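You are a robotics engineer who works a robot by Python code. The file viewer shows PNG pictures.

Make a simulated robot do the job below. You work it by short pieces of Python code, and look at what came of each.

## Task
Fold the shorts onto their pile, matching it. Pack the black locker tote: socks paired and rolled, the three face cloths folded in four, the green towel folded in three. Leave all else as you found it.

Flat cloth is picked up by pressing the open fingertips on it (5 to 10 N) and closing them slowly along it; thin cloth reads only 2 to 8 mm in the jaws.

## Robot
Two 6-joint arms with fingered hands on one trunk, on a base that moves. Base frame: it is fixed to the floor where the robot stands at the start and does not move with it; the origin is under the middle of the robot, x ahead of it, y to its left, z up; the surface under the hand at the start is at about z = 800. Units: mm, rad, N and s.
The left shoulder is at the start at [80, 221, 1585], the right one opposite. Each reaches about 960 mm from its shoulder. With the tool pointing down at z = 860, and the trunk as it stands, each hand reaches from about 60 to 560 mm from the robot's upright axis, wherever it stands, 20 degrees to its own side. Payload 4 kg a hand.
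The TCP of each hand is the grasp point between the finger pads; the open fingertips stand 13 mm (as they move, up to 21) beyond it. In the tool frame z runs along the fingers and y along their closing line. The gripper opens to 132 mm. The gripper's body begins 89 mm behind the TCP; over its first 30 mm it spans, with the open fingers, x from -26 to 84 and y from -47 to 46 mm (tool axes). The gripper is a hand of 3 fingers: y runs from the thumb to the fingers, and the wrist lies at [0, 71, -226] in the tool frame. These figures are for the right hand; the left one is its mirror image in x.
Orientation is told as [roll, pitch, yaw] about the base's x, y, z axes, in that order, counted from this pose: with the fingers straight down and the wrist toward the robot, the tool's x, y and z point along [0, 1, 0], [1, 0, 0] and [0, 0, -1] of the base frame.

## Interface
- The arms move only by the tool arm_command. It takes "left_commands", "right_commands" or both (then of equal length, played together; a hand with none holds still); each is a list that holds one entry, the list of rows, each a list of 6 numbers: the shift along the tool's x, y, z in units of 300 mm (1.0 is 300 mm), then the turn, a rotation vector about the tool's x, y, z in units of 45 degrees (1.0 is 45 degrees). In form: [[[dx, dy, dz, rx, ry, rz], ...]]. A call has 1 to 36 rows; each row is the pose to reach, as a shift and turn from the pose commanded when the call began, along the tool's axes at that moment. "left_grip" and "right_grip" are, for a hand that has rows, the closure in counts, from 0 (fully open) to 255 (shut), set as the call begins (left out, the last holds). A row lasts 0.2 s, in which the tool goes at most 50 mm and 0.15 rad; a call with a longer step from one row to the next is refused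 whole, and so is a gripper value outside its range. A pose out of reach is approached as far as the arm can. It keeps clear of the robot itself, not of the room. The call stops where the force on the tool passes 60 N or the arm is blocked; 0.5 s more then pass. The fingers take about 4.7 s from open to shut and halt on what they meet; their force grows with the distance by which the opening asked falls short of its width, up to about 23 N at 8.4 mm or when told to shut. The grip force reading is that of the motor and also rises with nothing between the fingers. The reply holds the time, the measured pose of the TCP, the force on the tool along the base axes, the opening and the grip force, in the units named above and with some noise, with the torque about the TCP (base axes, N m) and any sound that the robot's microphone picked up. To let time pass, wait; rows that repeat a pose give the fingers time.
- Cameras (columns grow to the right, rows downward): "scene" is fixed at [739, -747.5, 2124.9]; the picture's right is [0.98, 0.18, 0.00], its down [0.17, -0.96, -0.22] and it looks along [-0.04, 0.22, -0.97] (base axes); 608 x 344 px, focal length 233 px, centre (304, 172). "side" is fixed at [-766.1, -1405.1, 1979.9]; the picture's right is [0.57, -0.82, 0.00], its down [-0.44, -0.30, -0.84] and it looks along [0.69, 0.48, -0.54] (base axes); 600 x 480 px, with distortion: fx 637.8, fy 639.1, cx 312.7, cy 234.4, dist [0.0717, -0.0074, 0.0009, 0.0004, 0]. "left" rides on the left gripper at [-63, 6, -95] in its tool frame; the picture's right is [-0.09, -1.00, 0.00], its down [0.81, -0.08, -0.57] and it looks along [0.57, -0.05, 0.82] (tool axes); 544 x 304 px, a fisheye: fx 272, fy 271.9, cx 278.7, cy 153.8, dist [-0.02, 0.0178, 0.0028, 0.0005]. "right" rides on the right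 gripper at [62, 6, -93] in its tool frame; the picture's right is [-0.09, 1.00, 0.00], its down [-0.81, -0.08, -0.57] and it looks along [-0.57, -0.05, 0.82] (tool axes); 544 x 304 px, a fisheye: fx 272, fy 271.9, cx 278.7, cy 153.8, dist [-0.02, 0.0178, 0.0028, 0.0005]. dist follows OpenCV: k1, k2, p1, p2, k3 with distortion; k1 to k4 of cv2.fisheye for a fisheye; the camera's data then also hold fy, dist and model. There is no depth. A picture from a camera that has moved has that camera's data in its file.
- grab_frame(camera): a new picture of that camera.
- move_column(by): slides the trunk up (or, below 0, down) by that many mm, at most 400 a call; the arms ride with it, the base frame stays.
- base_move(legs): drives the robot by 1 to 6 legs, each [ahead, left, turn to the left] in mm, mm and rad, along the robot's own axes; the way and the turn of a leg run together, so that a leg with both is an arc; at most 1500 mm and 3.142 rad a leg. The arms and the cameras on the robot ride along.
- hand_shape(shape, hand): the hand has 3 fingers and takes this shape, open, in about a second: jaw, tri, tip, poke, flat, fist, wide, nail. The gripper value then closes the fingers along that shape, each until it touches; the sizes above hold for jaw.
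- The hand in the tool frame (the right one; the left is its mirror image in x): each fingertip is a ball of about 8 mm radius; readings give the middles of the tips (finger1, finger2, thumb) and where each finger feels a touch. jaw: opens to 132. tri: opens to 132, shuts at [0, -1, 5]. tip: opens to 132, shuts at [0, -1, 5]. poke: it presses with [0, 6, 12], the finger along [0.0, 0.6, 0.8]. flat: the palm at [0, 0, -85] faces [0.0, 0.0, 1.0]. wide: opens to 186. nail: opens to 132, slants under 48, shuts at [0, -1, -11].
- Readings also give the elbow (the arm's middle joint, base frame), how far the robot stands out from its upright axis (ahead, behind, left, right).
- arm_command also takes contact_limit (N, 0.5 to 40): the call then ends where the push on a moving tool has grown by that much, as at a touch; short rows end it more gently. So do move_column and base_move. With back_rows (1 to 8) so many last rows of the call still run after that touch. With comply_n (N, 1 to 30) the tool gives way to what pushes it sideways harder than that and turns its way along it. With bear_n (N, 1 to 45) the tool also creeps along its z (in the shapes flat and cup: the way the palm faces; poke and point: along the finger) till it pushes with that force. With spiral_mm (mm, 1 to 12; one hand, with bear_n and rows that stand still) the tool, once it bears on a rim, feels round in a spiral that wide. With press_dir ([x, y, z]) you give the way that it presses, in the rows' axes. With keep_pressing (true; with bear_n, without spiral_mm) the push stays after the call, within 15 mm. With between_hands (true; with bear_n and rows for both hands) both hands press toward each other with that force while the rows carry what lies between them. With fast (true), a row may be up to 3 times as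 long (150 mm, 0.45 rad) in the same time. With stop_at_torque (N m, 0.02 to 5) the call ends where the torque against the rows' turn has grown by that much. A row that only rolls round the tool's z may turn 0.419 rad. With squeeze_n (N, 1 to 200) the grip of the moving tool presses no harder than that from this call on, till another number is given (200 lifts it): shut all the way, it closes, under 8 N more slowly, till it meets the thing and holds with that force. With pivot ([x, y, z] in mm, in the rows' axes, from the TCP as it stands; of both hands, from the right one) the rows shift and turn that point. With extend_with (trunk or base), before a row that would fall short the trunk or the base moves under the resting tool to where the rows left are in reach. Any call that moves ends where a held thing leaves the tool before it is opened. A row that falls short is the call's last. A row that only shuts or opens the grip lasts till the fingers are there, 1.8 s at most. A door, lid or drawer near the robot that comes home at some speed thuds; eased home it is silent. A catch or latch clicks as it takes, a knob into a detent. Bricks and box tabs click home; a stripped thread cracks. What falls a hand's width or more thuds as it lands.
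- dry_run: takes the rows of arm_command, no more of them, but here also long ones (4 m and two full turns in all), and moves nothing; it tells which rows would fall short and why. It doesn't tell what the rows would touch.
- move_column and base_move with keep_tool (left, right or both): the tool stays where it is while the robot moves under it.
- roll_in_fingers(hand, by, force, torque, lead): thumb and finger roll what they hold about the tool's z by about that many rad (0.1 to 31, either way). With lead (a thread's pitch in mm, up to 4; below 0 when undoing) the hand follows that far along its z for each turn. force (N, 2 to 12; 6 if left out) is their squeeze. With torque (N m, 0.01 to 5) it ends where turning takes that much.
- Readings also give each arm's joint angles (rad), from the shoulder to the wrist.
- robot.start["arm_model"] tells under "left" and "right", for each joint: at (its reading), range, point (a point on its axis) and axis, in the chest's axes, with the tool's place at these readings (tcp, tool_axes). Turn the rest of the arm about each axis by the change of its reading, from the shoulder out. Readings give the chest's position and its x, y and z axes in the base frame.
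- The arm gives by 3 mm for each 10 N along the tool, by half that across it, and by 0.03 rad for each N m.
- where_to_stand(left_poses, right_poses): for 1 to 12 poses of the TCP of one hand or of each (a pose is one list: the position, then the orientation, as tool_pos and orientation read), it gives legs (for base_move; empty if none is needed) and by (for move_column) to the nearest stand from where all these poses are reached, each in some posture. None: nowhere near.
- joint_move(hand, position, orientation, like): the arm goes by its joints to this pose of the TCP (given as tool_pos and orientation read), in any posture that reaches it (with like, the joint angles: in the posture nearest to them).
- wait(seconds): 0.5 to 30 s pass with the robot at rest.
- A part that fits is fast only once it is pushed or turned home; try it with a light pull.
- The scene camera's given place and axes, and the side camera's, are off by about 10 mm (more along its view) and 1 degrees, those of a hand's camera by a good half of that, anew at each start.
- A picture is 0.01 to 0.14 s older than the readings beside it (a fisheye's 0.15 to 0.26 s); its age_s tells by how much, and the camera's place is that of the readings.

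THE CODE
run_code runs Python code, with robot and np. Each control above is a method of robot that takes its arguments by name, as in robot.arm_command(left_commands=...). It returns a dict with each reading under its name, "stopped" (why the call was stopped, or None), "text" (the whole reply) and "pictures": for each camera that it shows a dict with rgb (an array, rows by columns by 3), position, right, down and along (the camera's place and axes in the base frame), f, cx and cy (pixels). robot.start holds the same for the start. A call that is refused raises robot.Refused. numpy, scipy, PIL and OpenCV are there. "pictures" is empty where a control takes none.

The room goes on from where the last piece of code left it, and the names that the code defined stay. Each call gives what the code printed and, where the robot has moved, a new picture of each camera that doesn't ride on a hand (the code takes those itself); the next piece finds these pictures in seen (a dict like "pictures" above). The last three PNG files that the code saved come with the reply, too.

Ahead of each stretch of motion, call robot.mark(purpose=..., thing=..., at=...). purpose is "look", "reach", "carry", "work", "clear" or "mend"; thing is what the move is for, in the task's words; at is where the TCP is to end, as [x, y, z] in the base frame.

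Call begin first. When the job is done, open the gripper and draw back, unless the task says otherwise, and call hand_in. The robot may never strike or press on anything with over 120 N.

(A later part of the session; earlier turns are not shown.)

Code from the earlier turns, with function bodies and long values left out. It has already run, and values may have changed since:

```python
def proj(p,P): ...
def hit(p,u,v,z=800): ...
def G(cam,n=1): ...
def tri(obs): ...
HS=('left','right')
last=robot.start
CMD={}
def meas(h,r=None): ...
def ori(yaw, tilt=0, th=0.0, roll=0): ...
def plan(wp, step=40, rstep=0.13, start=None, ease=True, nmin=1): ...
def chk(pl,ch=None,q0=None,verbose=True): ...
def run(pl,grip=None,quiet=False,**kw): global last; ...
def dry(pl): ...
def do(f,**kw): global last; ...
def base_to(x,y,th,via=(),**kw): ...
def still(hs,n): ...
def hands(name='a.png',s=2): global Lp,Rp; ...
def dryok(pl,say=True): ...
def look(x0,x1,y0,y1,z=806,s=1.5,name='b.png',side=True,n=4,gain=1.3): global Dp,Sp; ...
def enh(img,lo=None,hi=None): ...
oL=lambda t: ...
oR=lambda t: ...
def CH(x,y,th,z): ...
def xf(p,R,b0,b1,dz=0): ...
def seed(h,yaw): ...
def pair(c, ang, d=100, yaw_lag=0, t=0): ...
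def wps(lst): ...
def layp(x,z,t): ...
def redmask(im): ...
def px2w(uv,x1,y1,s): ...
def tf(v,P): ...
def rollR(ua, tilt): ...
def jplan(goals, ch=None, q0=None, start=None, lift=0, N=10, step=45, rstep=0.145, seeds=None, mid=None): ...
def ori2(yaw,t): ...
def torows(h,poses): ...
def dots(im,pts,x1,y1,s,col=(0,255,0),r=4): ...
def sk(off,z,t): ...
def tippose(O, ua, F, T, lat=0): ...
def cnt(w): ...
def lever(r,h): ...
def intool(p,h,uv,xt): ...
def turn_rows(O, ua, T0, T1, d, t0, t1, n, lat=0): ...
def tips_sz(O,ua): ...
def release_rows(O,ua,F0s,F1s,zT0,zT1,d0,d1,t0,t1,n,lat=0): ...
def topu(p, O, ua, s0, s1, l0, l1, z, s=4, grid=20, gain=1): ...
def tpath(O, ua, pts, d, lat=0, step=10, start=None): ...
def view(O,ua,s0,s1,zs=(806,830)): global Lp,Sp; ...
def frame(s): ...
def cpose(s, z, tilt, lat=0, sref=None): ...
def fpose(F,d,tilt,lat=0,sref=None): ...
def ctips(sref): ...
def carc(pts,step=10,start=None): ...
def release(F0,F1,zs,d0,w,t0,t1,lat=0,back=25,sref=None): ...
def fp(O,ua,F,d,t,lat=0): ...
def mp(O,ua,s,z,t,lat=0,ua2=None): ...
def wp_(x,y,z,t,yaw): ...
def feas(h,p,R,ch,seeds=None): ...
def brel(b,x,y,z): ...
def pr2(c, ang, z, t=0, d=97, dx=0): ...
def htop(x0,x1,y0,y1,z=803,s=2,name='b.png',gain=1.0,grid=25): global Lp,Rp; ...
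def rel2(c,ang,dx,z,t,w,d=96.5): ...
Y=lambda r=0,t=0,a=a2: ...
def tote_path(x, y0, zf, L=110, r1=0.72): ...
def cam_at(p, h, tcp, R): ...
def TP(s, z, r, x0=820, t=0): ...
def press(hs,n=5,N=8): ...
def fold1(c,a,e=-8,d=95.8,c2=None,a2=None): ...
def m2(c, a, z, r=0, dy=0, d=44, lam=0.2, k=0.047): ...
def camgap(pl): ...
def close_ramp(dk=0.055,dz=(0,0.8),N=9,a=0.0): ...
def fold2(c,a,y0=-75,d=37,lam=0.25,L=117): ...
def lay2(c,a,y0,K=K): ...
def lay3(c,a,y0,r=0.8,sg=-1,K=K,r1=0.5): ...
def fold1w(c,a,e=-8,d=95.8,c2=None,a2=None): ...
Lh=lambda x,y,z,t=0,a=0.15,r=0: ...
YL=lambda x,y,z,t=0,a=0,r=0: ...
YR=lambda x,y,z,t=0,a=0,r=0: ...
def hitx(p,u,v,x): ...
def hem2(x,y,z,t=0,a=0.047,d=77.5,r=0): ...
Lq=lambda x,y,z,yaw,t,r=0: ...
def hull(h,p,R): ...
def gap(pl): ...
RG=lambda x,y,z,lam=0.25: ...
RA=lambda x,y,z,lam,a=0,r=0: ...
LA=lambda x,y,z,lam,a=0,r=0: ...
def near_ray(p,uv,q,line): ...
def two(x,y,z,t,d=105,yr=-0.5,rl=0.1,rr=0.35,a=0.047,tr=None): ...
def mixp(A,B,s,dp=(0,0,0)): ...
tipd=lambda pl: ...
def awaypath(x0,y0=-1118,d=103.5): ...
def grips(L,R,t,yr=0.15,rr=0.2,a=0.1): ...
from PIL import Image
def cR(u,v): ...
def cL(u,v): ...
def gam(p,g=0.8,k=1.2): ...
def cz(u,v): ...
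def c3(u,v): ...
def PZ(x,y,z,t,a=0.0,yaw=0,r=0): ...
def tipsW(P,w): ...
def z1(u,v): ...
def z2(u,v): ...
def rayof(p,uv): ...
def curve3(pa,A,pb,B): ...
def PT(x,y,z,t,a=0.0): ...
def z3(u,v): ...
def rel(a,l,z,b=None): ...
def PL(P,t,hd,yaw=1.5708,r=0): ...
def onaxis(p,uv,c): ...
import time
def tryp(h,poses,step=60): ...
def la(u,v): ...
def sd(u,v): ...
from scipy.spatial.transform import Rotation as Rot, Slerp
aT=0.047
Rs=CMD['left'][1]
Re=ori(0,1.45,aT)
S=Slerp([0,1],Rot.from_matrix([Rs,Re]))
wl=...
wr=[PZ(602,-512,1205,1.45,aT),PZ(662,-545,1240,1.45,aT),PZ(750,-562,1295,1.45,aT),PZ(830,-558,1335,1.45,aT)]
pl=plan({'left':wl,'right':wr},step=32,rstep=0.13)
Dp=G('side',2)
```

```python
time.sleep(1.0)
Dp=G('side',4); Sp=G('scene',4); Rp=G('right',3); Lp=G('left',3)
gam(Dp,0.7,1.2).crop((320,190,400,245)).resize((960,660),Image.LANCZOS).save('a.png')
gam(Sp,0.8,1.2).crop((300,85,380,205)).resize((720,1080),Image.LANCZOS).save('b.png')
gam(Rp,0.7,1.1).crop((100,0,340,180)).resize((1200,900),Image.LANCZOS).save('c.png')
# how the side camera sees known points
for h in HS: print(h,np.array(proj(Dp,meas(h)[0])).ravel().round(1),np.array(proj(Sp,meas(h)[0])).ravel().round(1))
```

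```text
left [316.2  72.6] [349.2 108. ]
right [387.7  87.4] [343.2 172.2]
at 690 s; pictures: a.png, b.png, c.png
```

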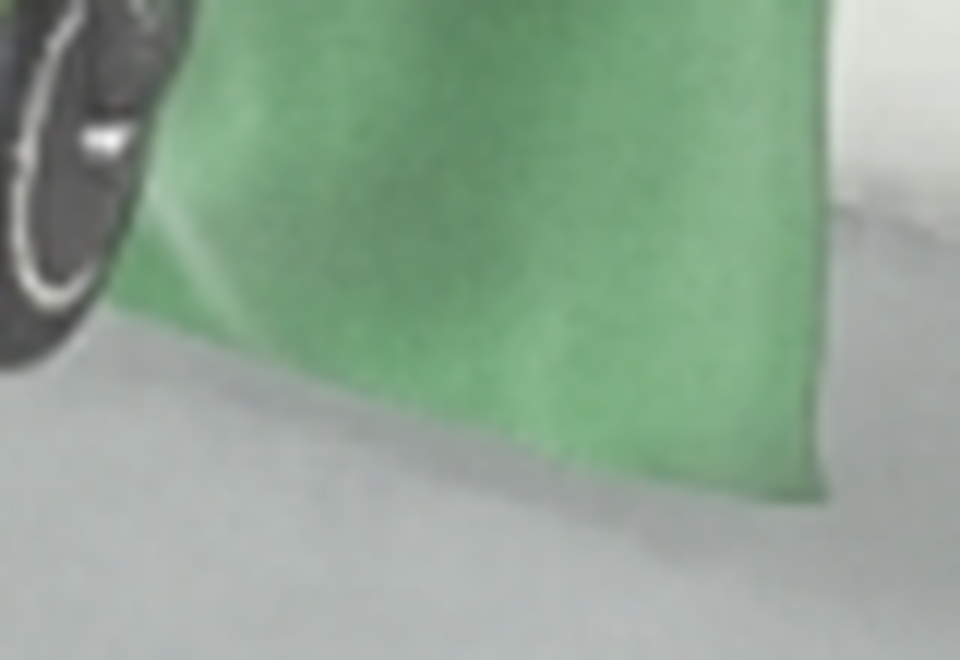

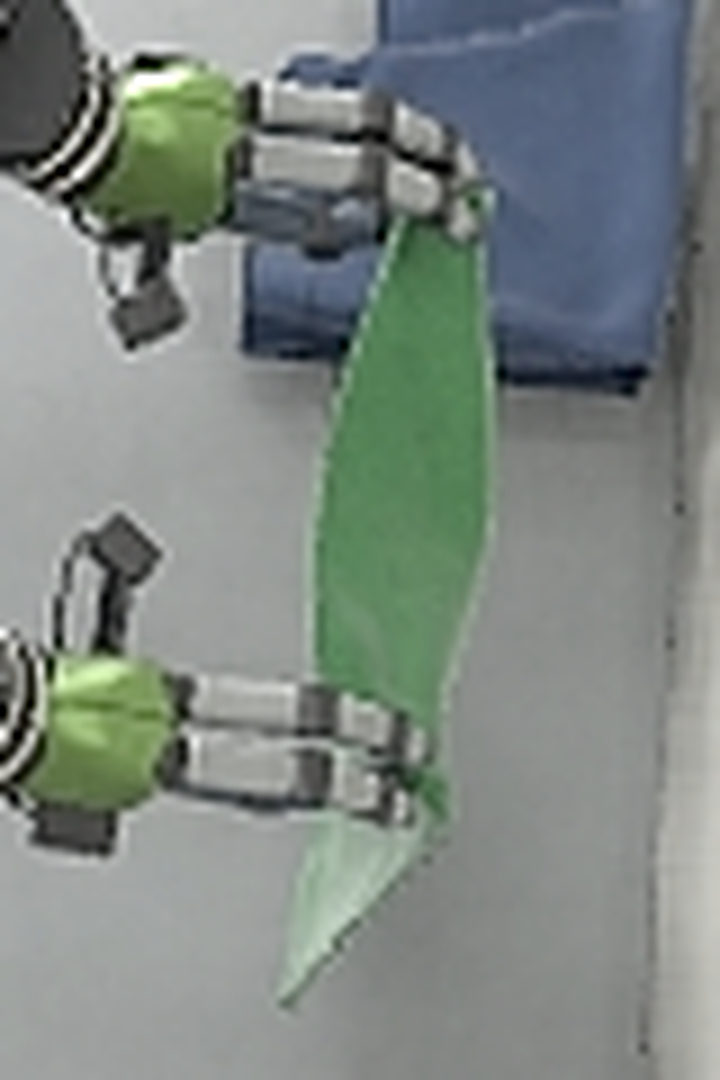

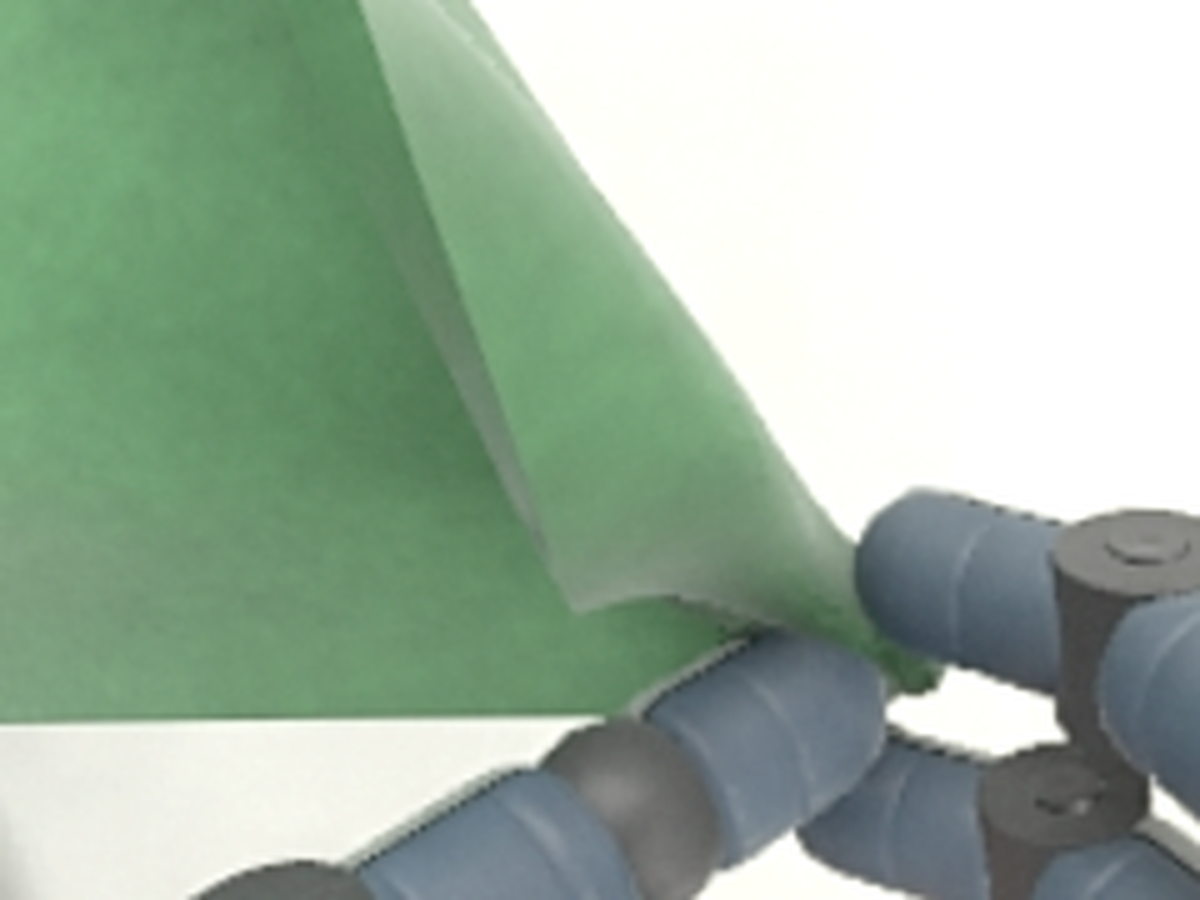

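```python
B1=tri([(Dp,(320+826/12,190+500/12)),(Sp,(300+283/9,85+1003/9))]); print('B1',B1.round())
def hitxx(p,uv,x):
    o,d=rayof(p,uv); return o+d*(x-o[0])/d[0]
for uv in [(826,500),(500,440),(300,375),(110,305)]:
    print([hitxx(Dp,(320+uv[0]/12,190+uv[1]/12),x).round() for x in (835,850)])
print('scene left hem',[hit(Sp,300+u/9,85+v/9,z=z).round() for u,v,z in ((315,560,860),(318,500,860),(398,222,1290),(492,420,1310),(480,560,1310),(445,690,1315))])
```

```text
B1 [ 845. -590.  848.]
[array([ 835., -597.,  855.]), array([ 850., -589.,  844.])]
[array([ 835., -494.,  837.]), array([ 850., -486.,  827.])]
[array([ 835., -428.,  835.]), array([ 850., -419.,  825.])]
[array([ 835., -363.,  836.]), array([ 850., -354.,  825.])]
scene left hem [array([ 821., -310.,  860.]), array([ 817., -271.,  860.]), array([ 804., -303., 1290.]), array([ 852., -395., 1310.]), array([ 855., -455., 1310.]), array([ 848., -513., 1315.])]
at 690 s; pictures: none, as the robot has not moved
```

```python
def pairT(x,z,t,d=255,dxr=0,dzr=0,yc=None):
    c=np.array([x,(-437+(x-822)*aT) if yc is None else yc,z]); e=np.array([-np.sin(aT),np.cos(aT),0]); f=np.array([np.cos(aT),np.sin(aT),0])
    return {'left':(c+e*d/2,ori(0,t,aT)),'right':(c-e*d/2+f*dxr+[0,0,dzr],ori(0,t,aT))}
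def W(lst): return {h:[w[h] for w in lst] for h in HS}
seq=[pairT(816,1308,1.42,248,0,-4),pairT(735,1232,1.3,254,0,-8),pairT(645,1148,1.12,255,0,-8),pairT(555,1064,0.92,255,0,-8),pairT(480,994,0.76,255,0,-8)]
pl=plan(W(seq),step=24,rstep=0.1)
chk(pl); print(dryok(pl)); print(gap(pl).min())
```

```text
left n 22 maxerr [0. 0.] bad [] margins [0.9  0.6  0.29 2.58 0.38 2.05] maxdq 0.05 wrist xmax 602.0 elbow zmin 1208.0 min|q5| 1.53
right n 22 maxerr [0. 0.] bad [] margins [1.49 0.4  0.2  2.77 0.4  2.6 ] maxdq 0.06 wrist xmax 614.0 elbow zmin 1208.0 min|q5| 1.37
arms apart min 245 at 0
True
77.0
at 690 s; pictures: scene, side
```

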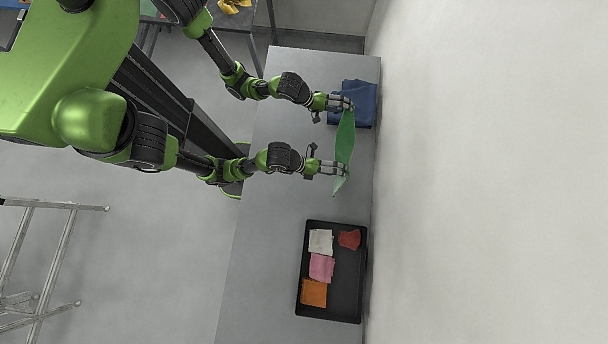

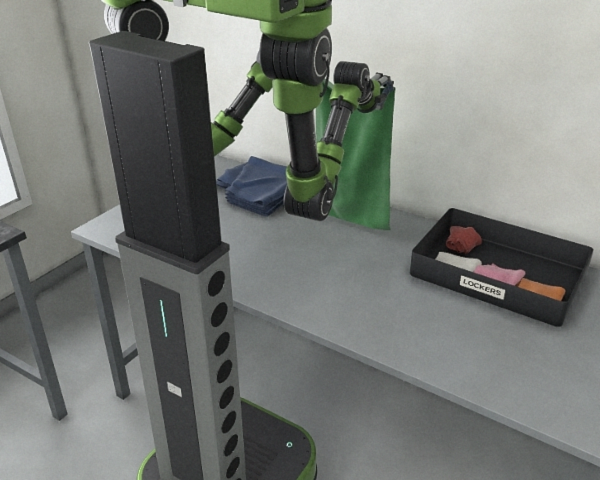

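```python
seq[0]=pairT(806,1308,1.42,248,0,-4)
pl=plan(W(seq),step=24,rstep=0.1)
robot.mark(purpose="work",thing="green towel",at=[480,-453,994])
r=run(pl)
hands('h.png',2)
look(400,950,-720,-180,z=805,s=1.8,side=False,n=4)
```

```text
t 695.5 stopped None base [194.4, -415.7, 0.061] chest z 1584.8
  left [472.4, -326.8, 995.3] [-0.002, -0.759, 0.051] F [-0.6, -0.6, -3.0] w 0.0 gf 22.7 tips [[-12.4, 5.5, 5.8], [11.7, 5.4, 5.2], [-0.1, -4.8, 3.9]]
  right [484.6, -581.6, 986.6] [0.0, -0.763, 0.045] F [-0.1, -0.6, -3.0] w 6.6 gf 22.8 tips [[12.3, 9.0, 4.5], [-11.4, -1.0, 1.1], [0.4, -5.0, 0.1]]
   left joints allow a turn about the tool's z of [1.047, -1.396]
   right joints allow a turn about the tool's z of [0.873, -3.665]
at 696 s; pictures: scene, side, h.png, b.png
```

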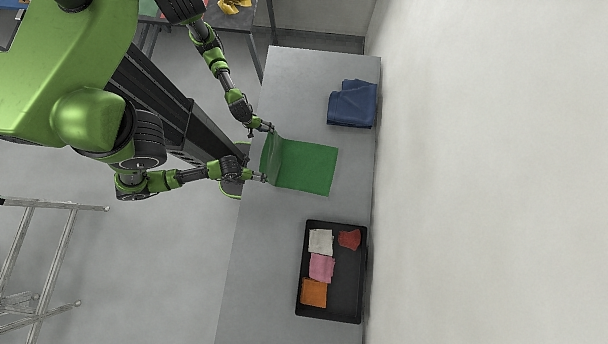

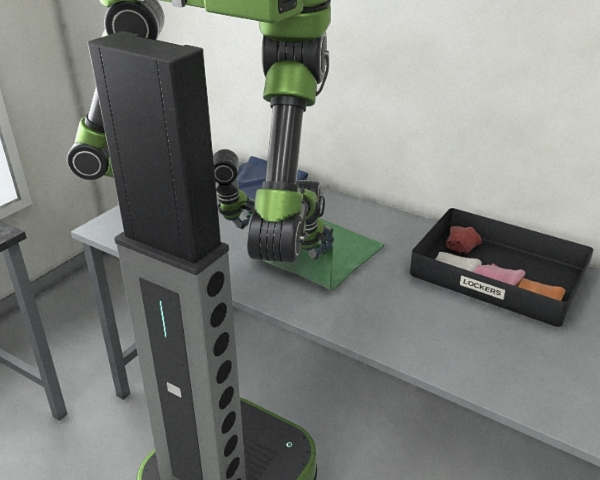

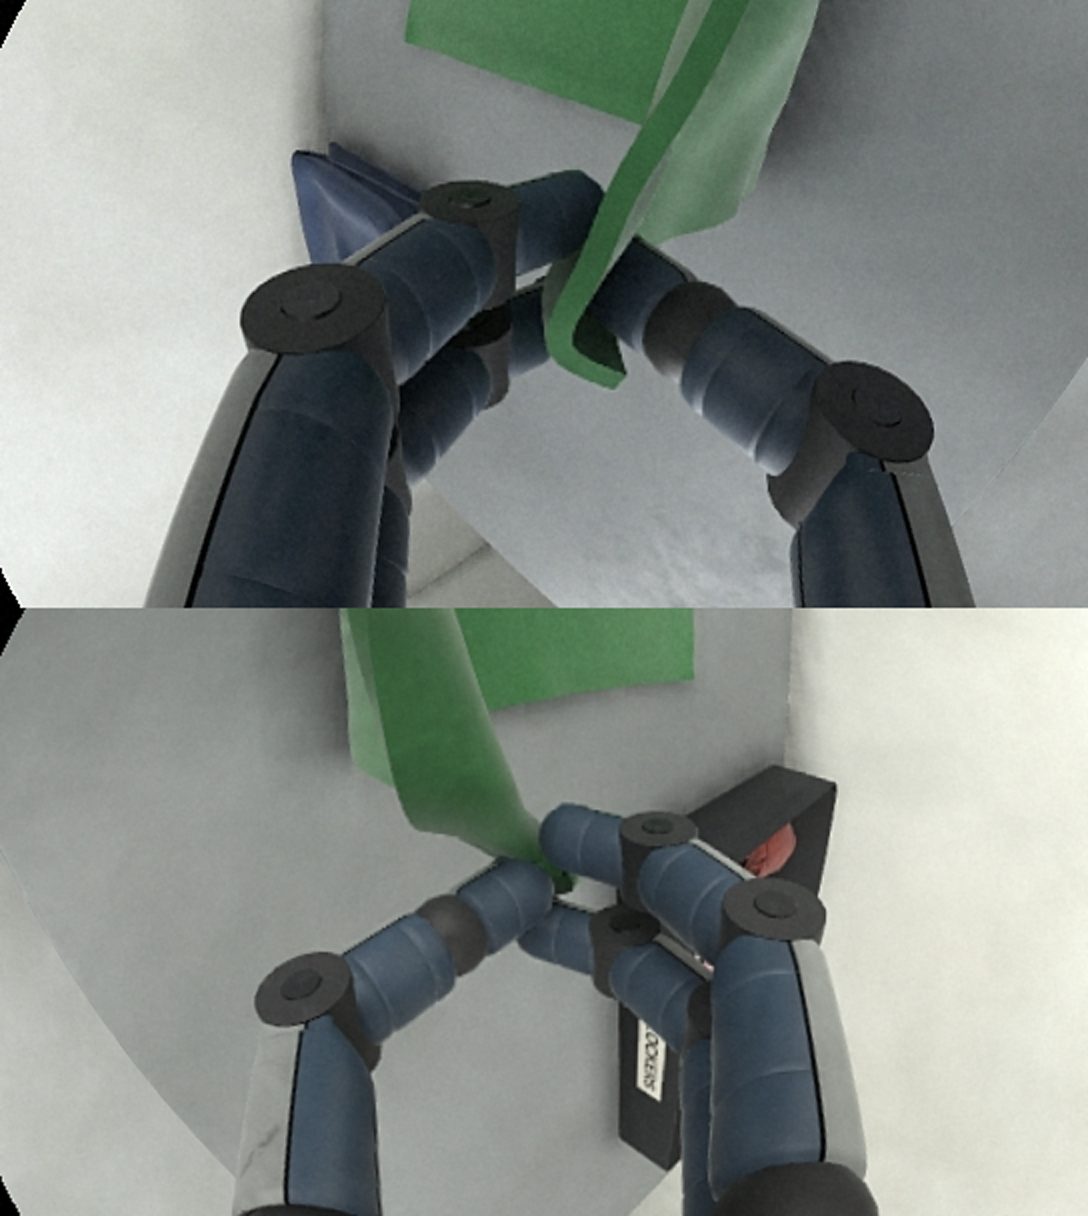

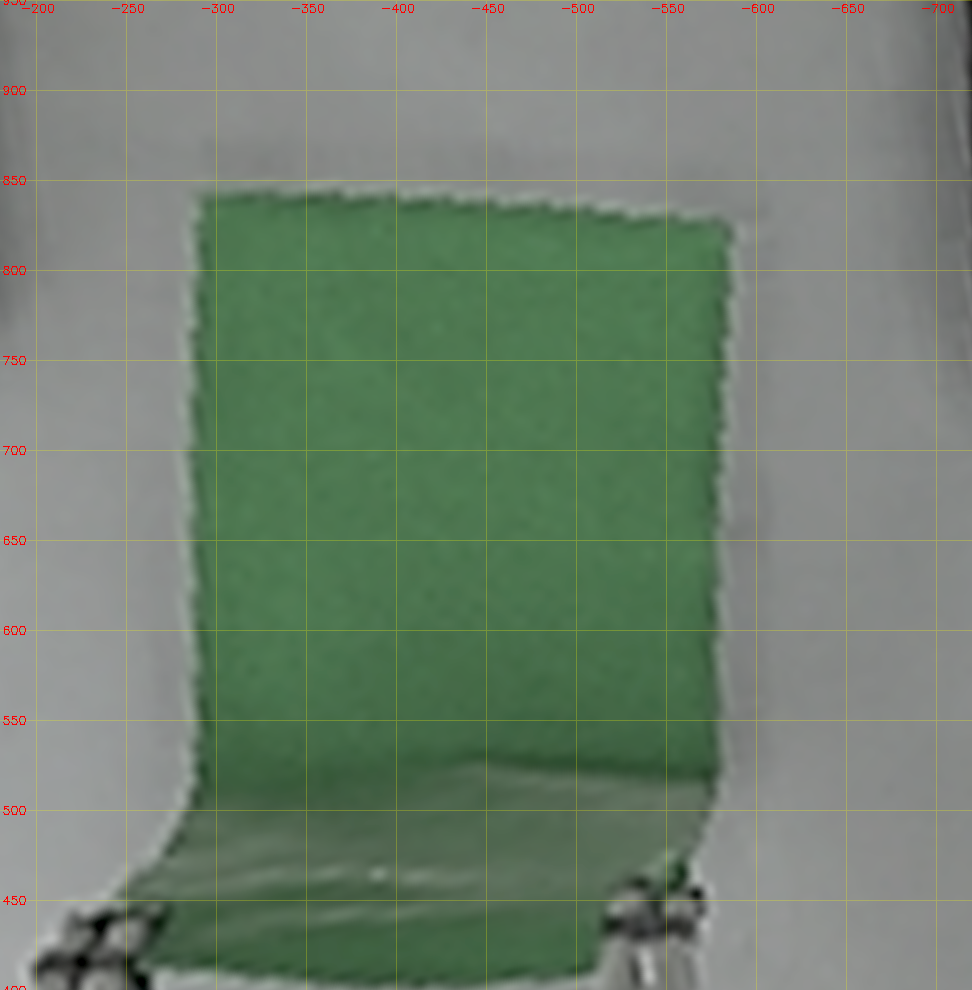

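```python
def P2(xl,yl,zl,xr,yr,zr,t,a=0.0): return {'left':PZ(xl,yl,zl,t,a),'right':PZ(xr,yr,zr,t,a)}
seq=[P2(508,-324,957,505,-580,951,0.55,0.03),P2(553,-321,910,539,-579,906,0.32,0.01),P2(595,-319,866,573,-578,864,0.1,0),P2(612,-319,846,589,-578,846,0.0,-0.01)]
pl=plan(W(seq),step=20,rstep=0.1)
chk(pl); ok=dryok(pl); print(ok,gap(pl).min())
if ok:
    robot.mark(purpose="work",thing="green towel",at=[600,-448,846])
    r=run(pl)
    hands('h.png',2)
    look(400,950,-720,-180,z=812,s=1.8,side=False,n=4)
```

```text
left n 12 maxerr [0.03 0.  ] bad [] margins [0.98 0.64 0.48 2.67 0.12 2.13] maxdq 0.19 wrist xmax 683.0 elbow zmin 1208.0 min|q5| 1.56
right n 12 maxerr [0.01 0.  ] bad [] margins [1.54 0.44 0.41 2.76 0.06 2.65] maxdq 0.14 wrist xmax 660.0 elbow zmin 1209.0 min|q5| 1.43
arms apart min 255 at 0
True 87.0
t 699.2 stopped None base [194.4, -415.7, 0.061] chest z 1584.8
  left [611.6, -320.1, 846.6] [0.002, 0.002, -0.01] F [-0.2, 0.5, -0.4] w 0.0 gf 22.7 tips [[-12.4, 5.5, 5.8], [11.7, 5.4, 5.2], [-0.1, -4.8, 3.9]]
  right [588.7, -578.6, 846.6] [-0.002, 0.0, -0.01] F [0.9, 1.0, 0.1] w 5.0 gf 22.6 tips [[12.4, 7.6, 3.5], [-11.4, -1.0, 1.1], [0.4, -5.0, 0.1]]
   left joints allow a turn about the tool's z of [3.316, -2.618]
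   right joints allow a turn about the tool's z of [2.793, -3.142]
at 699 s; pictures: scene, side, h.png, b.png
```

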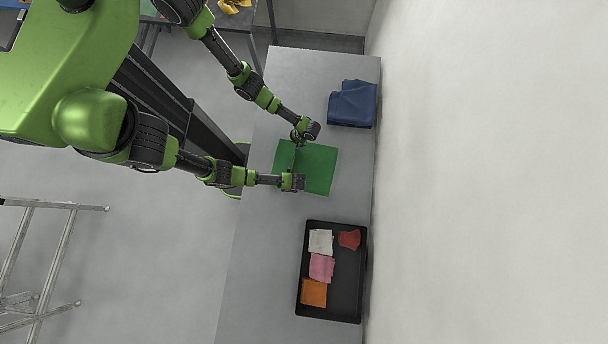

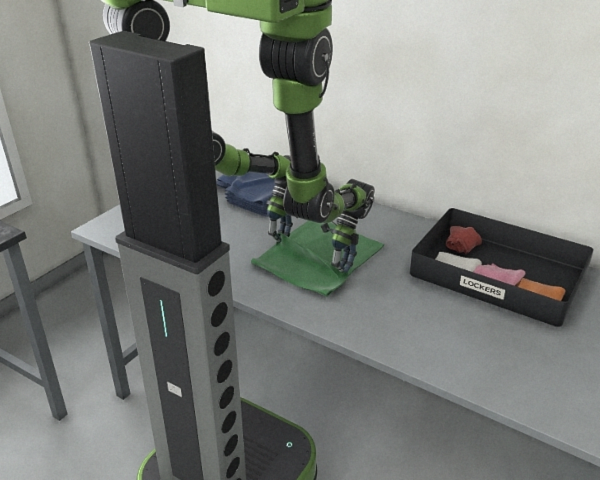

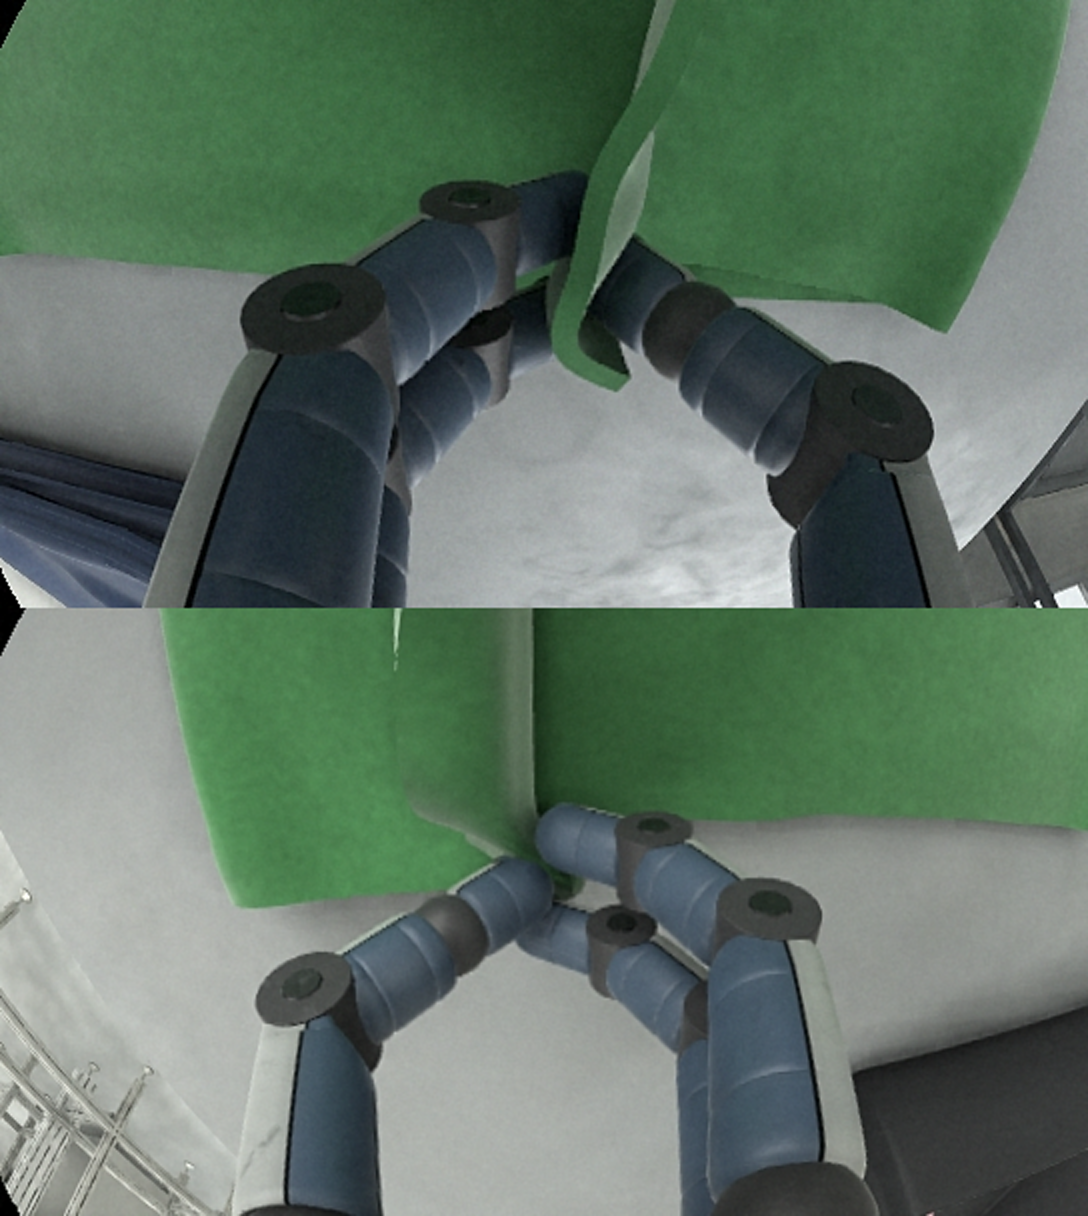

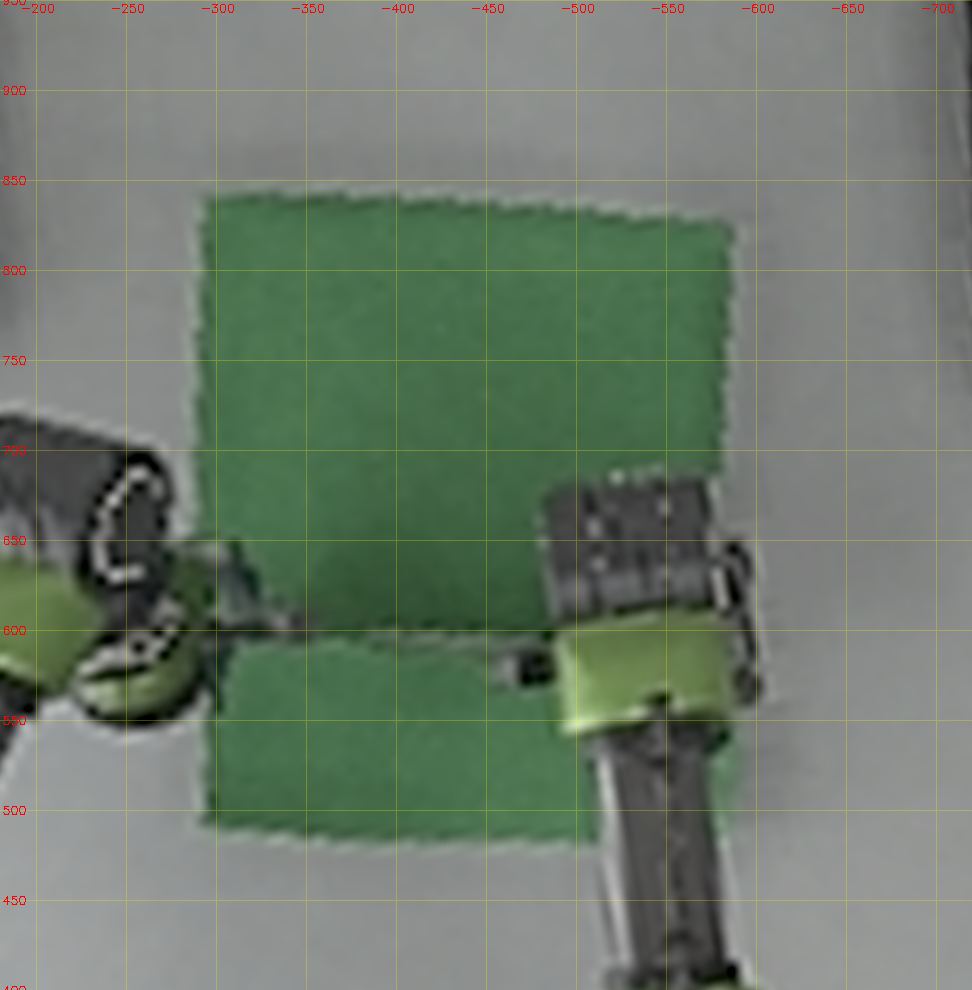

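```python
robot.mark(purpose="clear",thing="green towel",at=[606,-448,840])
g=P2(618,-319,840,595,-578,840,0.0,-0.01)
pl={h:[(CMD[h][0]+(g[h][0]-CMD[h][0])*min(1,(i+1)/3),g[h][1]) for i in range(9)] for h in HS}
r=run(pl,grip={h:cnt(46) for h in HS})
hands('h.png',2)
```

```text
t 701.9 stopped None base [194.4, -415.7, 0.061] chest z 1584.8
  left [616.3, -319.9, 840.9] [0.002, 0.002, -0.01] F [-0.3, 0.6, -0.3] w 47.2 gf 0.1 tips [[-12.5, 31.5, 5.3], [12.1, 31.7, 5.4], [0.7, -31.6, 3.8]]
  right [593.9, -578.4, 840.2] [-0.002, 0.0, -0.01] F [0.4, 0.2, -0.2] w 47.3 gf 0.0 tips [[12.8, 30.7, 4.5], [-11.7, 30.6, 5.2], [-0.1, -33.2, 4.3]]
   left_mean force [-0.34, 0.72, -0.06]
   right_mean force [0.45, 0.42, -0.29]
   left joints allow a turn about the tool's z of [3.316, -2.618]
   right joints allow a turn about the tool's z of [2.793, -3.142]
at 702 s; pictures: scene, side, h.png
```

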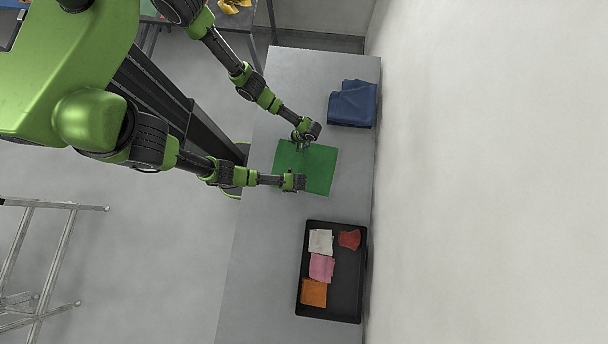

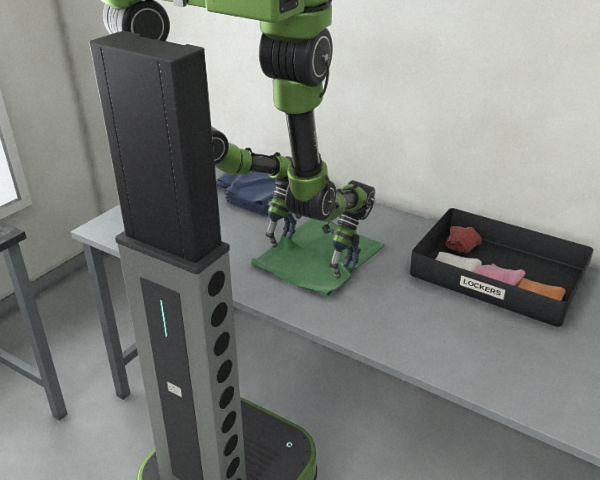

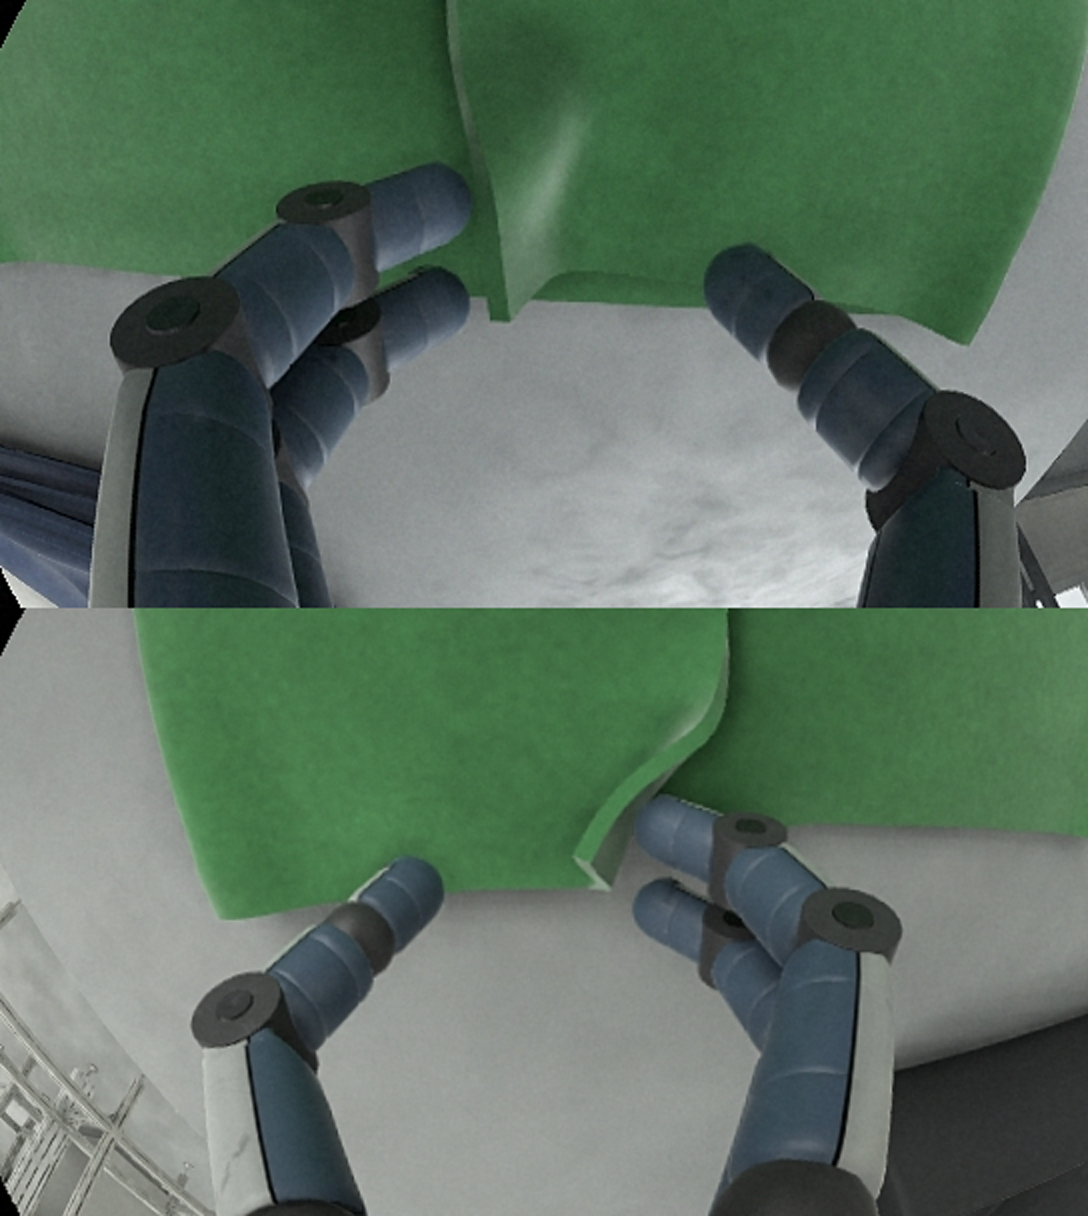

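```python
b=np.array(last['robot x, y, heading'])
for bx in (194,230,258):
  for cz_ in (1585,1550,1520,1490):
    ch=CH(bx,b[1],b[2],cz_)
    print(bx,cz_,[feas(h,*PZ(x,y,z,t,-0.03),ch)[0] for h,x,y,z,t in (('left',798,-326,816,0.03),('right',783,-563,816,0.03),('left',798,-326,816,0.1),('left',690,-326,950,0.6),('left',520,-326,850,0.4),('right',510,-563,850,0.4))])
```

```text
194 1585 [(108.3, -0.04, 2), (69.2, -0.0, 2), (93.6, -0.04, 2), (0.0, -0.34, 4), (0.0, -0.43, 4), (0.0, -0.45, 4)]
194 1550 [(85.6, -0.04, 2), (45.3, -0.0, 2), (70.7, -0.04, 2), (0.0, -0.23, 4), (0.0, -0.33, 4), (0.0, -0.35, 4)]
194 1520 [(66.8, -0.04, 2), (25.3, -0.01, 2), (51.8, -0.04, 2), (0.0, -0.15, 4), (0.0, -0.24, 4), (0.0, -0.27, 4)]
194 1490 [(48.8, -0.04, 2), (5.1, -0.26, 4), (32.9, -0.06, 2), (0.0, -0.06, 4), (0.0, -0.16, 4), (0.0, -0.19, 4)]
230 1585 [(82.0, -0.04, 2), (43.5, -0.0, 2), (67.6, -0.04, 2), (0.0, -0.33, 4), (0.0, -0.46, 4), (0.0, -0.49, 4)]
230 1550 [(58.5, -0.04, 2), (17.9, -0.03, 2), (43.8, -0.04, 2), (0.0, -0.23, 4), (0.0, -0.36, 4), (0.0, -0.39, 4)]
230 1520 [(39.0, -0.04, 2), (0.0, -0.28, 4), (24.2, -0.04, 2), (0.0, -0.14, 4), (0.0, -0.27, 4), (0.0, -0.31, 4)]
230 1490 [(18.9, -0.12, 2), (0.0, -0.09, 4), (3.6, -0.13, 2), (0.0, -0.05, 4), (0.0, -0.19, 4), (0.0, -0.23, 4)]
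258 1585 [(62.1, -0.04, 2), (23.2, -0.03, 2), (47.9, -0.04, 2), (0.0, -0.33, 4), (0.0, -0.48, 4), (0.0, -0.52, 4)]
258 1550 [(37.9, -0.04, 2), (0.0, -0.34, 4), (23.3, -0.04, 2), (0.0, -0.23, 4), (0.0, -0.38, 4), (0.0, -0.43, 4)]
258 1520 [(16.8, -0.09, 2), (0.0, -0.14, 4), (1.2, -0.19, 2), (0.0, -0.14, 4), (0.0, -0.3, 4), (0.0, -0.35, 4)]
258 1490 [(0.0, -0.24, 4), (0.0, -0.02, 4), (0.0, -0.19, 4), (0.0, -0.05, 4), (0.0, -0.22, 4), (0.0, -0.27, 4)]
at 702 s; pictures: none, as the robot has not moved
```

```python
for by in (-470,-490):
  for cz_ in (1530,1510):
    ch=CH(258,by,0.047,cz_)
    print(by,cz_,[feas(h,*PZ(x,y,z,t,-0.03),ch)[0] for h,x,y,z,t in (('left',798,-326,816,0.03),('right',783,-563,816,0.03),('left',690,-326,950,0.6),('left',520,-326,850,0.4),('right',510,-563,850,0.4))])
seq=[P2(648,-318,843,628,-577,843,0.0,-0.01),P2(690,-295,875,672,-545,875,0.08,-0.01),P2(722,-262,915,705,-500,915,0.16,-0.015)]
pl=plan(W(seq),step=30,rstep=0.1)
chk(pl); ok=dryok(pl); print(ok,gap(pl).min())
```

```text
-470 1530 [(14.7, -0.0, 2), (0.0, -0.27, 4), (0.0, -0.17, 4), (0.0, -0.33, 4), (0.0, -0.38, 4)]
-470 1510 [(0.0, -0.3, 2), (0.0, -0.15, 4), (0.0, -0.11, 4), (0.0, -0.27, 4), (0.0, -0.33, 4)]
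-490 1530 [(10.6, -0.24, 2), (0.0, -0.31, 4), (0.0, -0.17, 4), (0.0, -0.32, 4), (0.0, -0.38, 4)]
-490 1510 [(0.0, -0.27, 4), (0.0, -0.17, 4), (0.0, -0.11, 4), (0.0, -0.27, 4), (0.0, -0.33, 4)]
left n 7 maxerr [0.02 0.  ] bad [] margins [1.52 1.51 0.63 2.68 0.09 2.75] maxdq 0.1 wrist xmax 756.0 elbow zmin 1248.0 min|q5| 1.76
right n 7 maxerr [0. 0.] bad [] margins [1.65 1.29 0.98 2.7  0.06 2.69] maxdq 0.07 wrist xmax 739.0 elbow zmin 1219.0 min|q5| 1.9
arms apart min 239 at 6
True 70.0
at 702 s; pictures: scene, side
```

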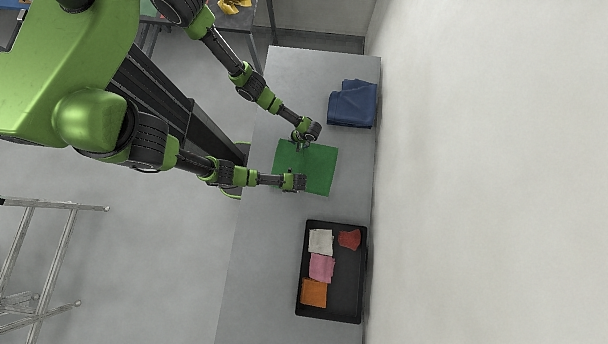

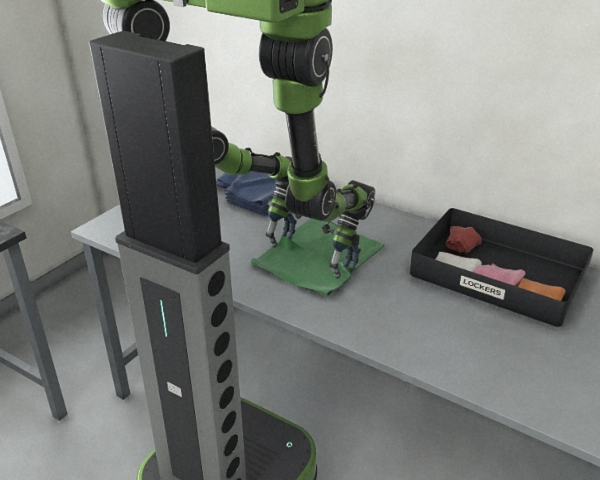

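```python
seq[2]=P2(724,-258,928,708,-497,928,0.16,-0.015)
pl=plan(W(seq),step=30,rstep=0.1)
robot.mark(purpose="reach",thing="green towel",at=[790,-445,845])
r=run(pl,quiet=True)
r=base_to(255,-478,0.047)
do(robot.move_column,by=-80)
hands('h.png',2)
look(400,950,-720,-180,z=808,s=1.8,side=False,n=4)
```

```text
t 705.9 stopped None base [256.3, -479.8, 0.048] chest z 1584.8
  left [782.4, -328.1, 929.8] [0.002, -0.159, -0.028] F [-0.1, 0.2, -1.2] w 47.2 gf 0.0 tips [[-12.5, 31.5, 5.3], [12.1, 31.7, 5.4], [0.7, -31.6, 3.8]]
  right [764.1, -566.6, 929.9] [0.0, -0.162, -0.031] F [0.6, -0.9, -1.5] w 47.3 gf 0.0 tips [[12.8, 30.7, 4.5], [-11.7, 30.6, 5.2], [-0.1, -33.2, 4.3]]
t 707.3 stopped None base [256.3, -479.8, 0.046] chest z 1504.6
  left [783.7, -329.5, 849.8] [0.004, -0.157, -0.03] F [-0.3, 0.5, -0.7] w 47.2 gf 0.1 tips [[-12.5, 31.5, 5.3], [12.1, 31.7, 5.4], [0.7, -31.6, 3.8]]
  right [766.2, -567.9, 849.9] [0.002, -0.162, -0.033] F [0.5, 0.2, -0.6] w 47.3 gf 0.0 tips [[12.8, 30.7, 4.5], [-11.7, 30.6, 5.2], [-0.1, -33.2, 4.3]]
at 707 s; pictures: scene, side, h.png, b.png
```

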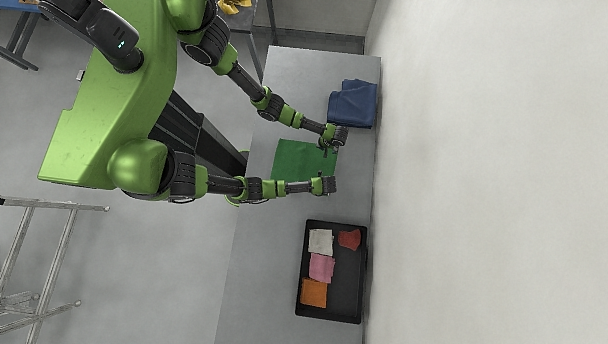

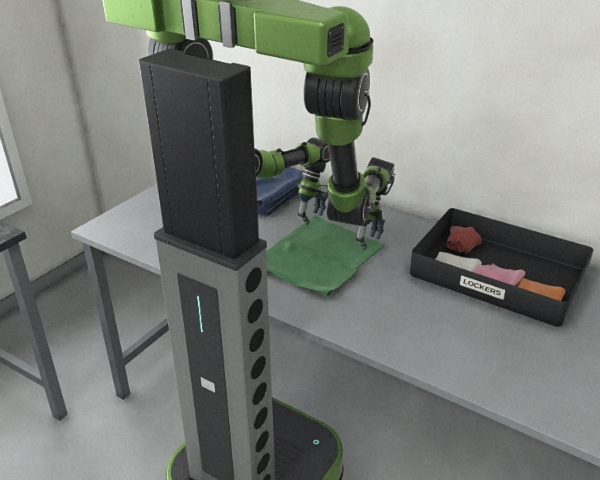

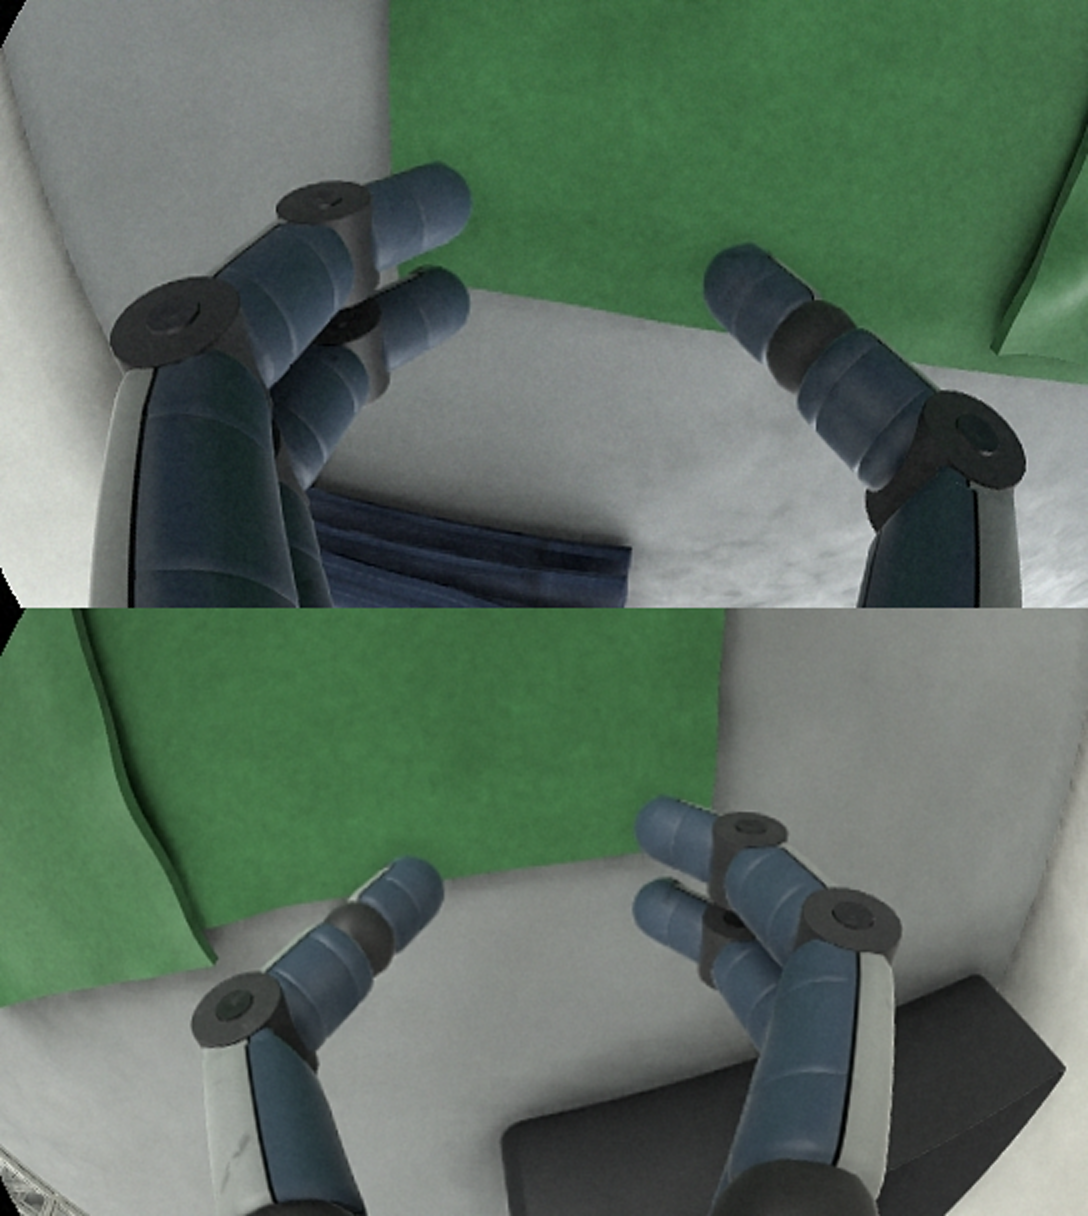

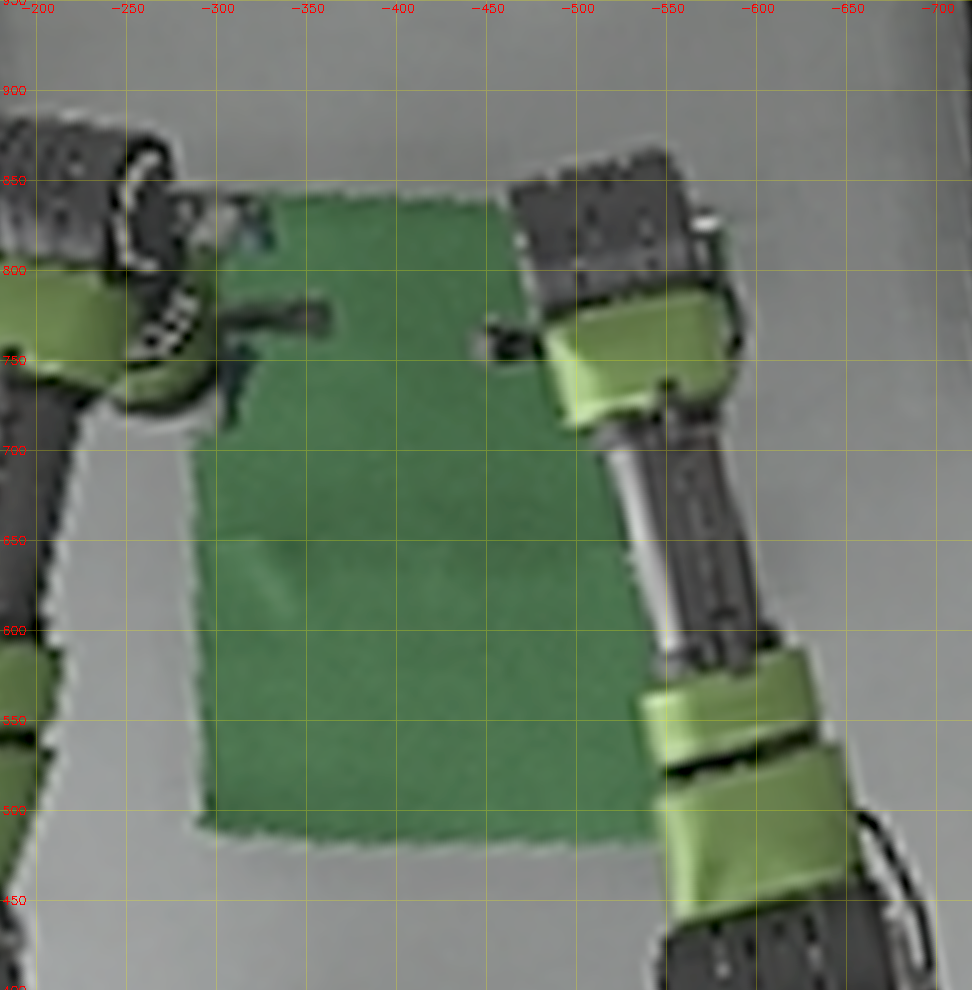

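```python
print('L far hem',[hit(Lp,u/2,v/2,z=806).round() for u,v in ((388,5),(390,160),(398,275))])
print('L side hem',[hit(Lp,u/2,v/2,z=806).round() for u,v in ((470,288),(700,327),(930,363),(1085,383))])
print('L A edge',[hit(Lp,u/2,v/2,z=811).round() for u,v in ((1001,352),(1045,230),(1085,130))])
print('R far hem',[hit(Rp,u/2,(v-608)/2,z=806).round() for u,v in ((722,612),(714,800))])
print('R side hem',[hit(Rp,u/2,(v-608)/2,z=806).round() for u,v in ((650,853),(445,880),(212,927))])
print('R A edge',[hit(Rp,u/2,(v-608)/2,z=811).round() for u,v in ((212,963),(125,800),(75,612),(3,1003))])
```

```text
L far hem [array([ 844., -376.,  806.]), array([ 845., -332.,  806.]), array([ 846., -294.,  806.])]
L side hem [array([ 822., -293.,  806.]), array([ 752., -291.,  806.]), array([ 668., -290.,  806.]), array([ 582., -291.,  806.])]
L A edge [array([ 645., -302.,  811.]), array([ 652., -346.,  811.]), array([ 652., -379.,  811.])]
R far hem [array([ 834., -511.,  806.]), array([ 831., -573.,  806.])]
R side hem [array([ 808., -589.,  806.]), array([ 740., -585.,  806.]), array([ 652., -584.,  806.])]
R A edge [array([ 647., -595.,  811.]), array([ 644., -529.,  811.]), array([ 649., -468.,  811.]), array([ 512., -593.,  811.])]
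at 707 s; pictures: none, as the robot has not moved
```

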